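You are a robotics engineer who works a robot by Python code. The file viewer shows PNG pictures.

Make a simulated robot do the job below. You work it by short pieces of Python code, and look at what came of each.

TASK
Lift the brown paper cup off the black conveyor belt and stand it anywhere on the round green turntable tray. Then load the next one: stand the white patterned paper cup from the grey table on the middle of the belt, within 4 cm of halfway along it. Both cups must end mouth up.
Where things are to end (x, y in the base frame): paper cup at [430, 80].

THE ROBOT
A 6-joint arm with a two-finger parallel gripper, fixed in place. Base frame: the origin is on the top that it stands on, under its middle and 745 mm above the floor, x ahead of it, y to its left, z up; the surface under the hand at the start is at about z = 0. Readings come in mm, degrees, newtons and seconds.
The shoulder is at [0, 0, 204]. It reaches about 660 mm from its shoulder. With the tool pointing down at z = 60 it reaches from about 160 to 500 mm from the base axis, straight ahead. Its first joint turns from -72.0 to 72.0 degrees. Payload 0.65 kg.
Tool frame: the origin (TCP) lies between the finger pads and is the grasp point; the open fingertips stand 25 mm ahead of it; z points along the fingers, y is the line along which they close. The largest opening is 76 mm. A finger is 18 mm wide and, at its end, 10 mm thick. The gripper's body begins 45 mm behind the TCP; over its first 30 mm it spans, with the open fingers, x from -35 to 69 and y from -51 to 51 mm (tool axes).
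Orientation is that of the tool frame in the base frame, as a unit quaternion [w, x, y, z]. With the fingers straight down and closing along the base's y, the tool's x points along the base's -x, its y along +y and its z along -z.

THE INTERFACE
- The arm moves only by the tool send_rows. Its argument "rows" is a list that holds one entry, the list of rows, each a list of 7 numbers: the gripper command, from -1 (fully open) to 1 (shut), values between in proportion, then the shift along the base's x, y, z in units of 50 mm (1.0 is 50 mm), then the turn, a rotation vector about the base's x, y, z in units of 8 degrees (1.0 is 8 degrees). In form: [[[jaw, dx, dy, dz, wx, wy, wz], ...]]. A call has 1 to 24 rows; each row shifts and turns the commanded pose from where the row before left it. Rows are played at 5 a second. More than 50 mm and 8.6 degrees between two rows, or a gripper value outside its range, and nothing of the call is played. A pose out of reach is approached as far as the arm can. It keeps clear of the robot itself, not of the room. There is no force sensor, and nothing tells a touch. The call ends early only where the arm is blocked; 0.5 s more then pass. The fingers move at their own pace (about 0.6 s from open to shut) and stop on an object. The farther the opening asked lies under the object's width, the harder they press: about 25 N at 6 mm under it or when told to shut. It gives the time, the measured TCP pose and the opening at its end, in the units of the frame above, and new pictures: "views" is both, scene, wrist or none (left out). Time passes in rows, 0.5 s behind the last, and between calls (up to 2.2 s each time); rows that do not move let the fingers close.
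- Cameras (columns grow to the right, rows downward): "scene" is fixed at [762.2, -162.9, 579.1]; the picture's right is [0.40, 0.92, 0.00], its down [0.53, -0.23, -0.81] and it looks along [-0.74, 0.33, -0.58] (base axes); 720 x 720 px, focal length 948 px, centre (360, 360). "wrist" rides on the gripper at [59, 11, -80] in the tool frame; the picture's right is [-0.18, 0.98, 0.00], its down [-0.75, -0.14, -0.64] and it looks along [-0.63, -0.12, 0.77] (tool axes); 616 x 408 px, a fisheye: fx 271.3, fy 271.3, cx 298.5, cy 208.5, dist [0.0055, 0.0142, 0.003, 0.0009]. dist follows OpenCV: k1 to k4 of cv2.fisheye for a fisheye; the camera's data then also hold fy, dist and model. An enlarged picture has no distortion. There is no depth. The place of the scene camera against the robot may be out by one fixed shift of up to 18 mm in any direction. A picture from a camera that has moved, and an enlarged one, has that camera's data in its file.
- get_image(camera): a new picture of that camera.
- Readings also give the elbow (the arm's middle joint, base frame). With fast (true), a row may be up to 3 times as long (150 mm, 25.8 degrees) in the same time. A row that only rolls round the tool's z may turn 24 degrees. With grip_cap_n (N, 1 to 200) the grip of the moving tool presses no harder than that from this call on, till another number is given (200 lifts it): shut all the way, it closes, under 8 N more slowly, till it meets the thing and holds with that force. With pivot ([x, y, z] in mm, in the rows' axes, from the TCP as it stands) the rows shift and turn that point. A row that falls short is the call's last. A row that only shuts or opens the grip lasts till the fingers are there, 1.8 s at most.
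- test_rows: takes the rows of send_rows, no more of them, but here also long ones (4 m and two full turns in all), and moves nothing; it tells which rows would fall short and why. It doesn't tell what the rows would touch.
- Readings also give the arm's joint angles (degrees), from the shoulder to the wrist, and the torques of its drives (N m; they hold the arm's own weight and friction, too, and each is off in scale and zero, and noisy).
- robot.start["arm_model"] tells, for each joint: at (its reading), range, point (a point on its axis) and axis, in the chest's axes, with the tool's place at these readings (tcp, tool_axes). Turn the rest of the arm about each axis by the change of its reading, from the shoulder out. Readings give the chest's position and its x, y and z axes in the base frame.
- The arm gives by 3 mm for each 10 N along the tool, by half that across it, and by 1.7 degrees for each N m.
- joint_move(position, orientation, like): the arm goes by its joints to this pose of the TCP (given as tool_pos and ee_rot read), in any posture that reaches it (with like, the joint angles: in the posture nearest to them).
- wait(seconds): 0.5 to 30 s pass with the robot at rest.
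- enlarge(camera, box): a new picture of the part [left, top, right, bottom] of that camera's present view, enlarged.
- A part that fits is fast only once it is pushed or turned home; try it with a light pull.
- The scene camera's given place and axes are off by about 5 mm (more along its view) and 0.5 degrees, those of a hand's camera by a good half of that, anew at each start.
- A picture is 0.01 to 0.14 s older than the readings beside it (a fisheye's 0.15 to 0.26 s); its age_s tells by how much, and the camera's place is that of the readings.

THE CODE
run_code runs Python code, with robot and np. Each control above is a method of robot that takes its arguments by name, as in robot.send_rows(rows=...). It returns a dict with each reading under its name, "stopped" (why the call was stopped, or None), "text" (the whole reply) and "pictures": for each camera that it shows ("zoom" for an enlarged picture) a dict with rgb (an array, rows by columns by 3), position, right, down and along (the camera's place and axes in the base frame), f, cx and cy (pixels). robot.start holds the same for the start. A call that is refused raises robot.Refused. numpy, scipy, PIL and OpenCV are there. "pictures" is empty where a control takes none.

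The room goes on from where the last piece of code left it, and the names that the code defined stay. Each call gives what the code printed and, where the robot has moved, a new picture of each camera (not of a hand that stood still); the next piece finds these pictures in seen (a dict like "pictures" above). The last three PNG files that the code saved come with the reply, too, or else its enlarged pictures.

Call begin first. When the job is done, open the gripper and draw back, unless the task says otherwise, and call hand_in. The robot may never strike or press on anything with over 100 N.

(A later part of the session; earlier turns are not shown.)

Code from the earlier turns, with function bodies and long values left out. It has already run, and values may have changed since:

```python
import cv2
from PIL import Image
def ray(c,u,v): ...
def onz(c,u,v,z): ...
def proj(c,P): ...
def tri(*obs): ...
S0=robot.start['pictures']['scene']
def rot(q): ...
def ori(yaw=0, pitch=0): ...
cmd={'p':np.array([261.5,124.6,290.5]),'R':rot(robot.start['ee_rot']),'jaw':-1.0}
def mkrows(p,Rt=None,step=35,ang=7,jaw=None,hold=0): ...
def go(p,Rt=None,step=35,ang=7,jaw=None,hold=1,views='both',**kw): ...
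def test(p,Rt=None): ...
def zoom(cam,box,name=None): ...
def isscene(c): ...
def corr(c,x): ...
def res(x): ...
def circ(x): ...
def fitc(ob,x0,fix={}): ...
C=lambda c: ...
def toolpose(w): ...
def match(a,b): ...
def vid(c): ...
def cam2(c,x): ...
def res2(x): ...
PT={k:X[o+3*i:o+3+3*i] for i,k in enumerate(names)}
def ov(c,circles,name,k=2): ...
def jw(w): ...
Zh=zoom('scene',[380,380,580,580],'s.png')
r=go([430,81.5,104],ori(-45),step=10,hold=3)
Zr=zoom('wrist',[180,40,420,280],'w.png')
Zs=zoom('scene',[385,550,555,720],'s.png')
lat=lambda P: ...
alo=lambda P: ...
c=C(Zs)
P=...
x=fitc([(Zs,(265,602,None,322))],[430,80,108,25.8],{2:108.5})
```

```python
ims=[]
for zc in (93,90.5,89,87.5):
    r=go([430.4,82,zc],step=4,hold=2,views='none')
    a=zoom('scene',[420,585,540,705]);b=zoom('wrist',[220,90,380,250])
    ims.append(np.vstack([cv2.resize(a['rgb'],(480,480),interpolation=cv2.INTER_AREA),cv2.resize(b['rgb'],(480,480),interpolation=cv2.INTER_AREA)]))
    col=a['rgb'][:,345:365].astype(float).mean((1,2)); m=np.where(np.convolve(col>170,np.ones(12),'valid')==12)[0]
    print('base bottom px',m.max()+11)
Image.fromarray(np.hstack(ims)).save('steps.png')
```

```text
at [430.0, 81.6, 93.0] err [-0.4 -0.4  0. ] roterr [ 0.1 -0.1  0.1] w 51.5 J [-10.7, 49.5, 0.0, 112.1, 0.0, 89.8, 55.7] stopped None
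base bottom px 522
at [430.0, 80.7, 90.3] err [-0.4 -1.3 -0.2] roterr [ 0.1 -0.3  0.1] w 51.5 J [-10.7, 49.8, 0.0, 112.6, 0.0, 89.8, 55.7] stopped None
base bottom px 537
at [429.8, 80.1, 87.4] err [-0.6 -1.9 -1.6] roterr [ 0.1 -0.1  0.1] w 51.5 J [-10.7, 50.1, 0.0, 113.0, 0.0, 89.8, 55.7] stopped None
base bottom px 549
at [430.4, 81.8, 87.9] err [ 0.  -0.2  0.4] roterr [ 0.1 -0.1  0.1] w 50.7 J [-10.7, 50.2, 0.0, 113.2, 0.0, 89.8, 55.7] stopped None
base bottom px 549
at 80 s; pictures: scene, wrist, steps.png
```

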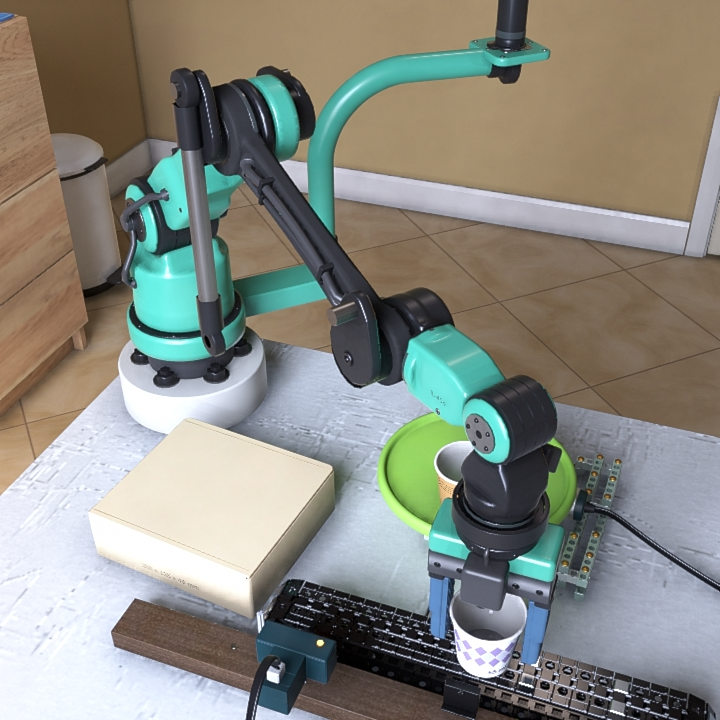

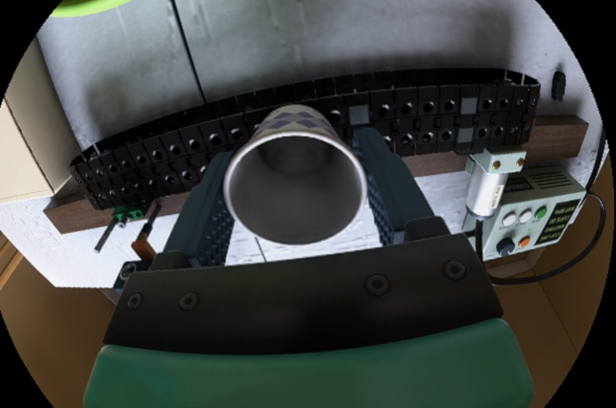

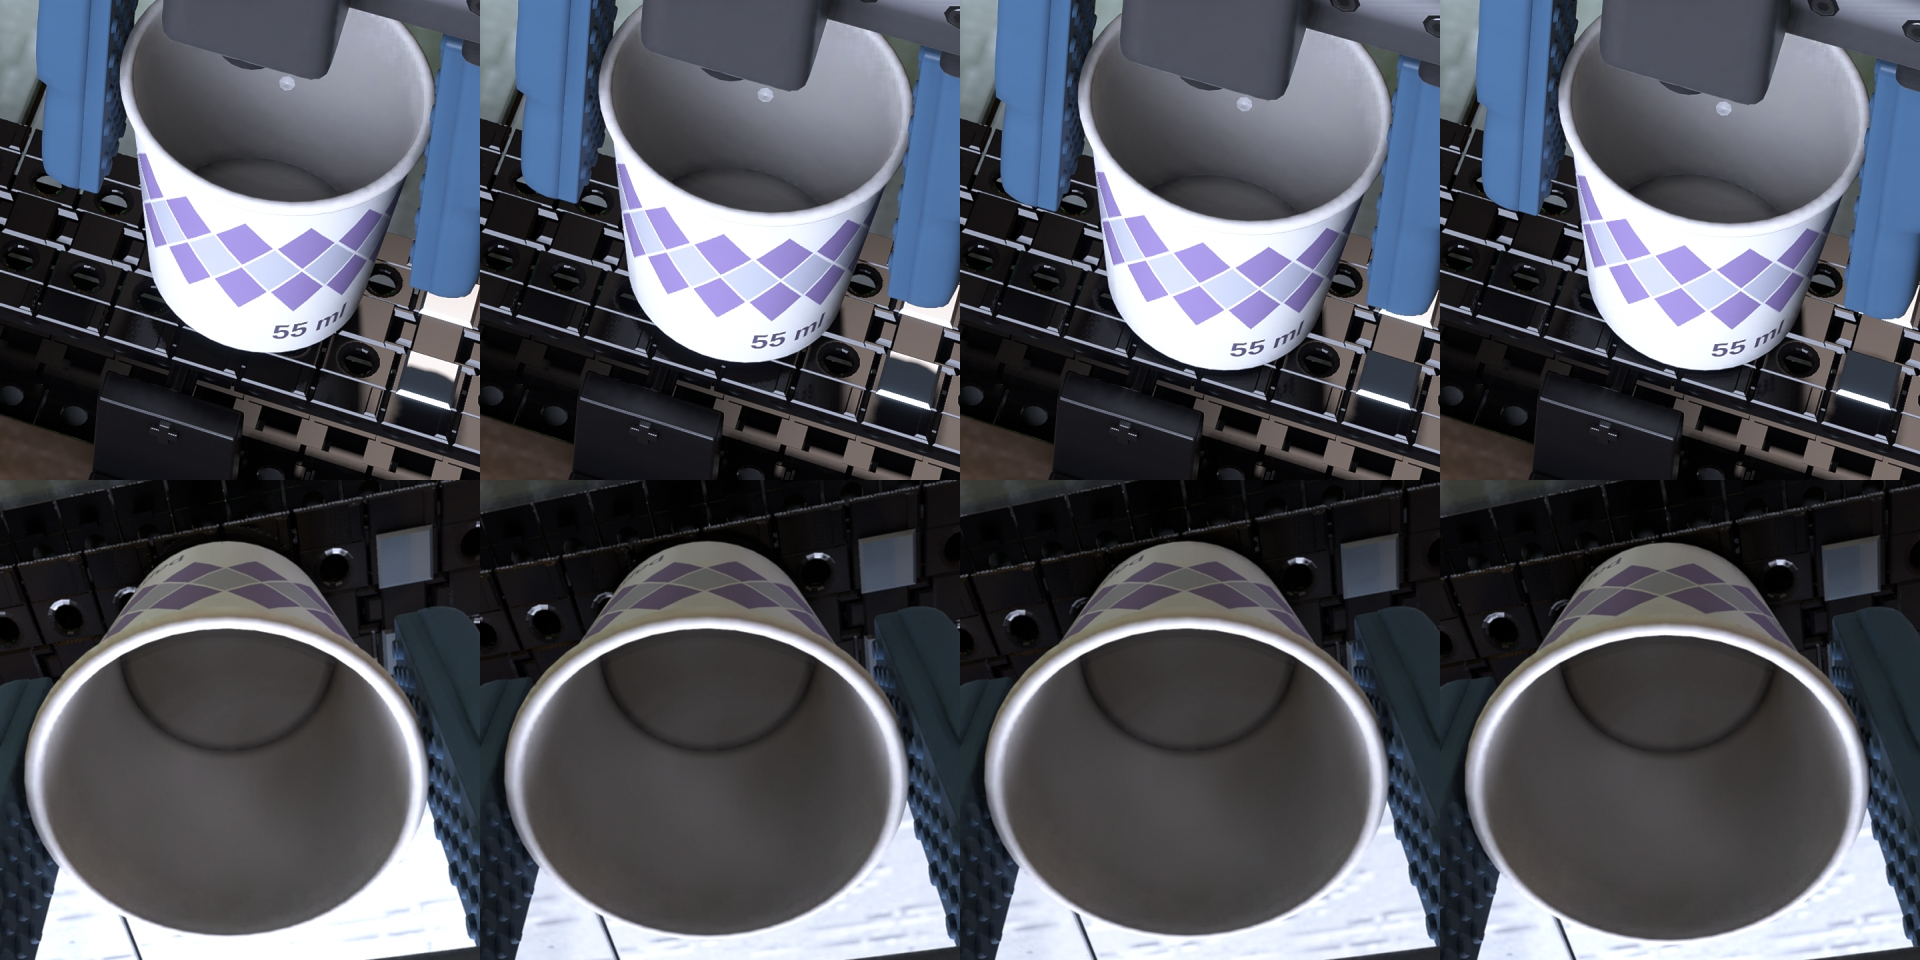

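```python
r=robot.send_rows(rows=[[[jw(w),0,0,0,0,0,0] for w in (56,62,70,76,76)]],grip_cap_n=3,views='none');cmd['jaw']=-1.0
print(r['gripper_width'])
assert r['gripper_width']>68
r=go([430.4,82,175],step=12,hold=2)
V19=r['pictures']
Zt=zoom('wrist',[200,20,400,220],'w.png')
Zu=zoom('scene',[400,560,560,720],'s.png')
```

```text
75.8
at [429.5, 81.4, 174.4] err [-0.9 -0.6 -0.6] roterr [-0.1 -0.2  0.1] w 75.8 J [-10.7, 43.2, 0.0, 92.8, 0.0, 89.8, 55.7] stopped None
at 84 s; pictures: scene, wrist, w.png, s.png
```

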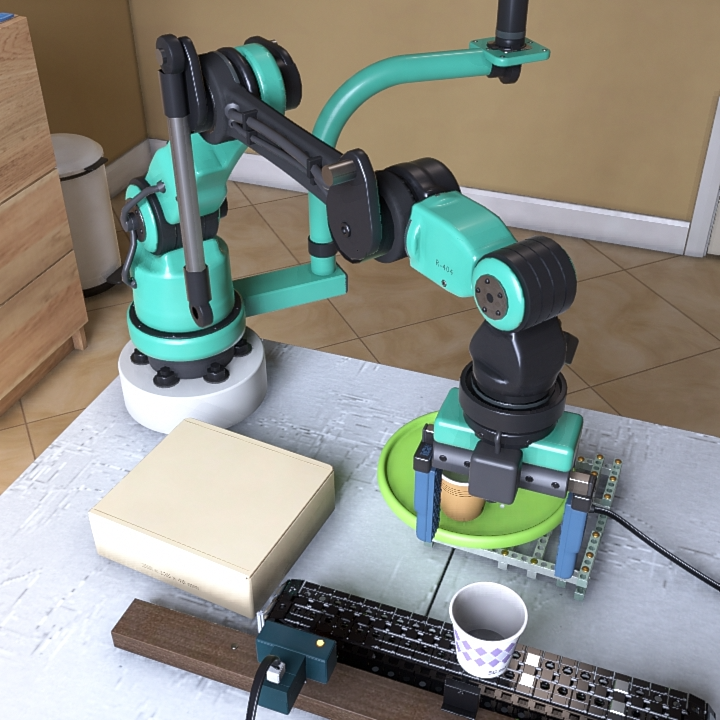

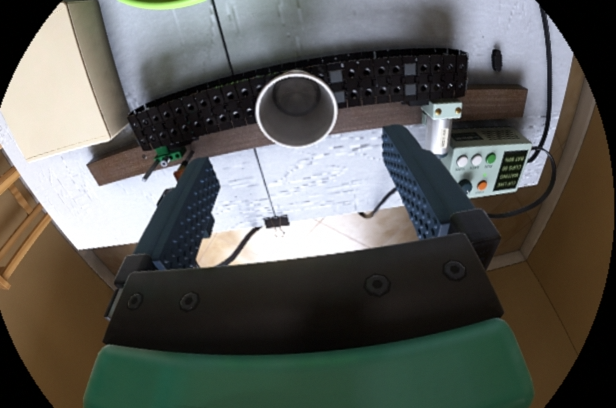

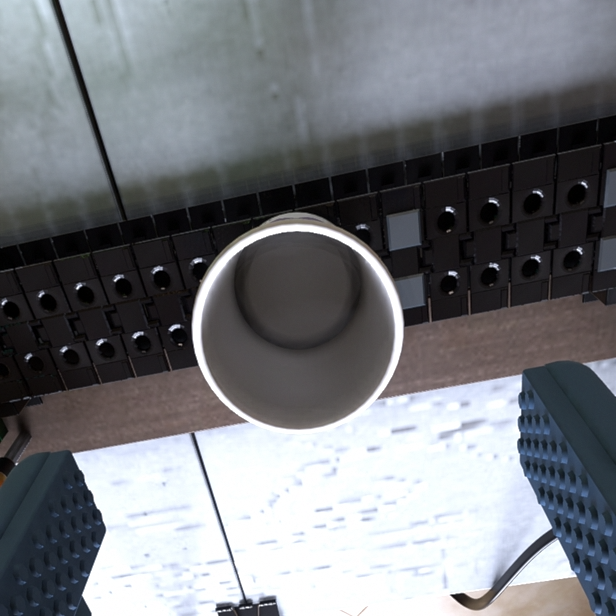

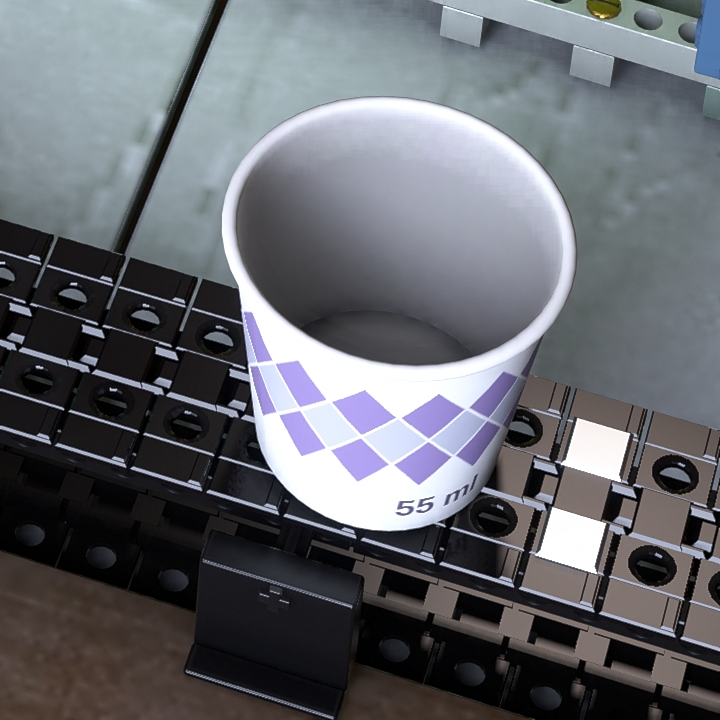

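```python
x=fitc([(Zt,(192,404,217,431)),(Zu,(222,577,96,378))],[430,80,92,25.8])
print('off goal',np.hypot(x[0]-430,x[1]-80).round(1),'lat',lat(x),'along',alo(x),'belt middle',(alo([317,-32.7])+alo([534.3,186.1]))/2)
r=go([400,90,230],ori(-30),step=25,hold=0,views='none')
r=go([261.5,124.6,290],ori(0),step=30,hold=2)
A=r['pictures']['scene']
robot.wait(seconds=10)
B=robot.get_image(camera='scene')['pictures']['scene']
d=np.abs(cv2.GaussianBlur(A['rgb'],(5,5),0).astype(int)-cv2.GaussianBlur(B['rgb'],(5,5),0)).max(2)
print('changed px on table in 10 s',(d[380:]>25).sum())
d=np.abs(cv2.GaussianBlur(S0['rgb'],(3,3),0).astype(int)-cv2.GaussianBlur(B['rgb'],(3,3),0)).sum(2)
Image.fromarray(np.clip(d*2,0,255).astype(np.uint8)).save('diff.png')
Zv=zoom('scene',[340,400,660,720],'s.png')
for c,a,b in ((Zh,(195.5,298),(422,303)),):
    print('brown rim width',np.linalg.norm(onz(C(c),*a,102)-onz(C(c),*b,102)).round(1))
```

```text
[429.4  81.3  91.8  25.8] [ 0.8  0.6 -0.2 -0.1 -0.7 -0.7 -0.2 -0.2]
off goal 1.4 lat 246.2 along 361.1 belt middle 355.2
at [399.4, 88.2, 228.1] err [-0.6 -1.8 -1.9] roterr [ 0.1 -0.   0.2] w 75.8 J [-12.5, 33.5, 0.0, 83.1, 0.1, 89.9, 42.3] stopped None
at [261.4, 123.6, 288.6] err [-0.1 -1.  -1.4] roterr [0.1 0.1 0.1] w 75.8 J [-25.1, -1.3, 0.0, 75.4, 0.3, 90.0, 25.1] stopped None
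changed px on table in 10 s 0
brown rim width 48.0
at 97 s; pictures: scene, wrist, diff.png, s.png
```

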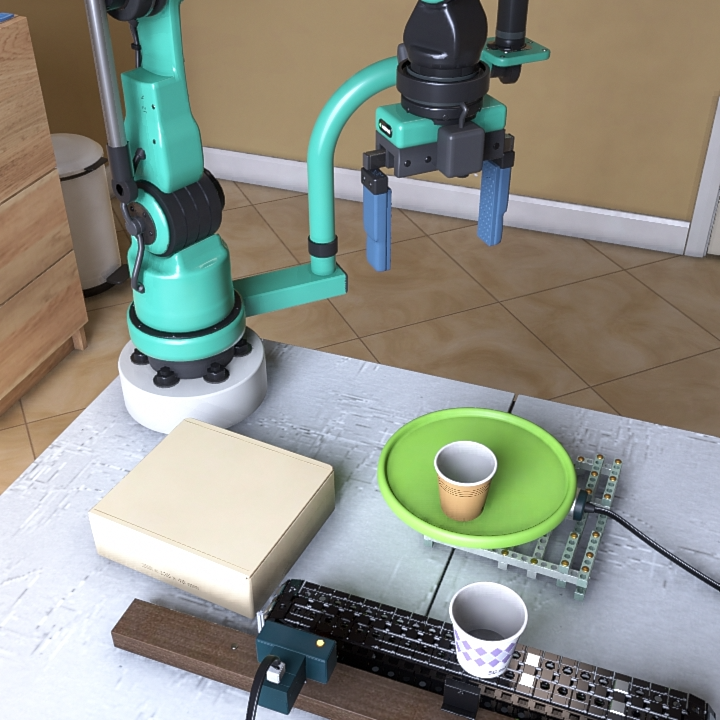

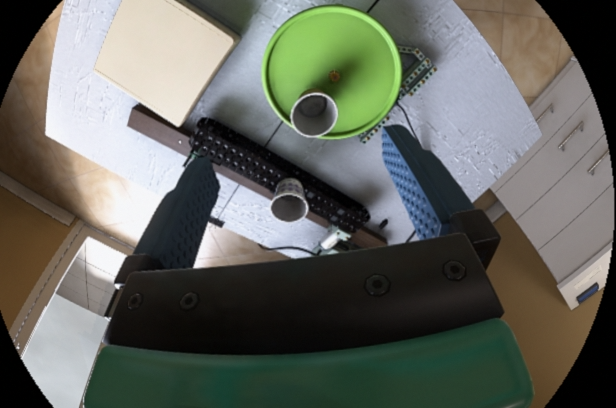

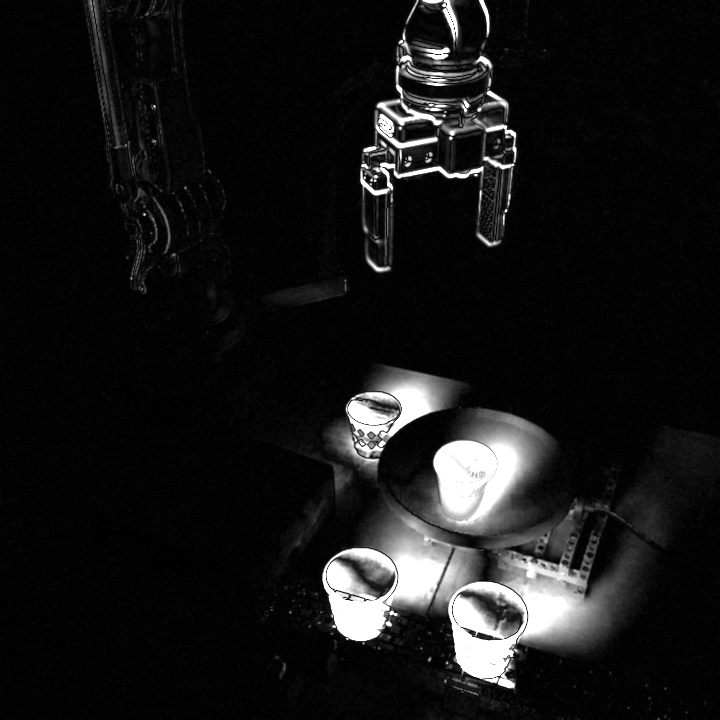

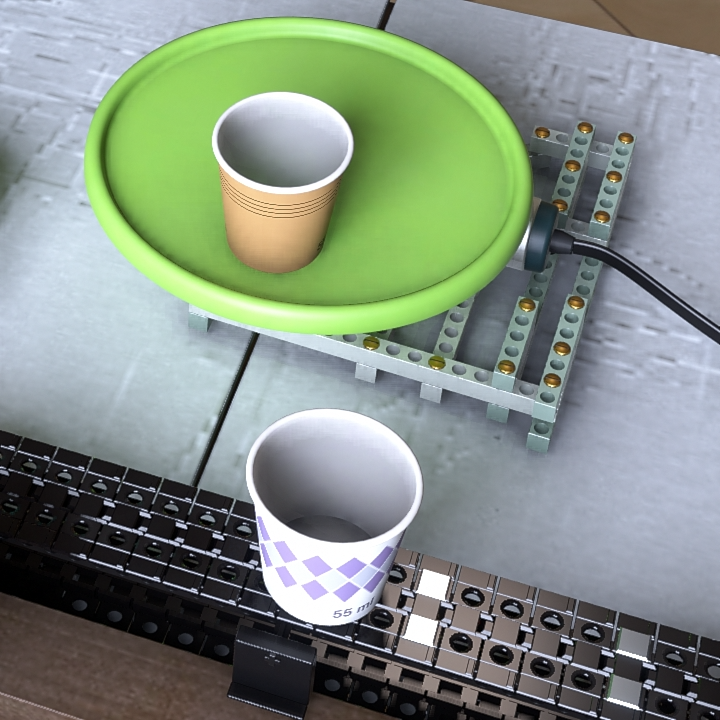

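Request:
hand_in()

```text
Handed in.
```

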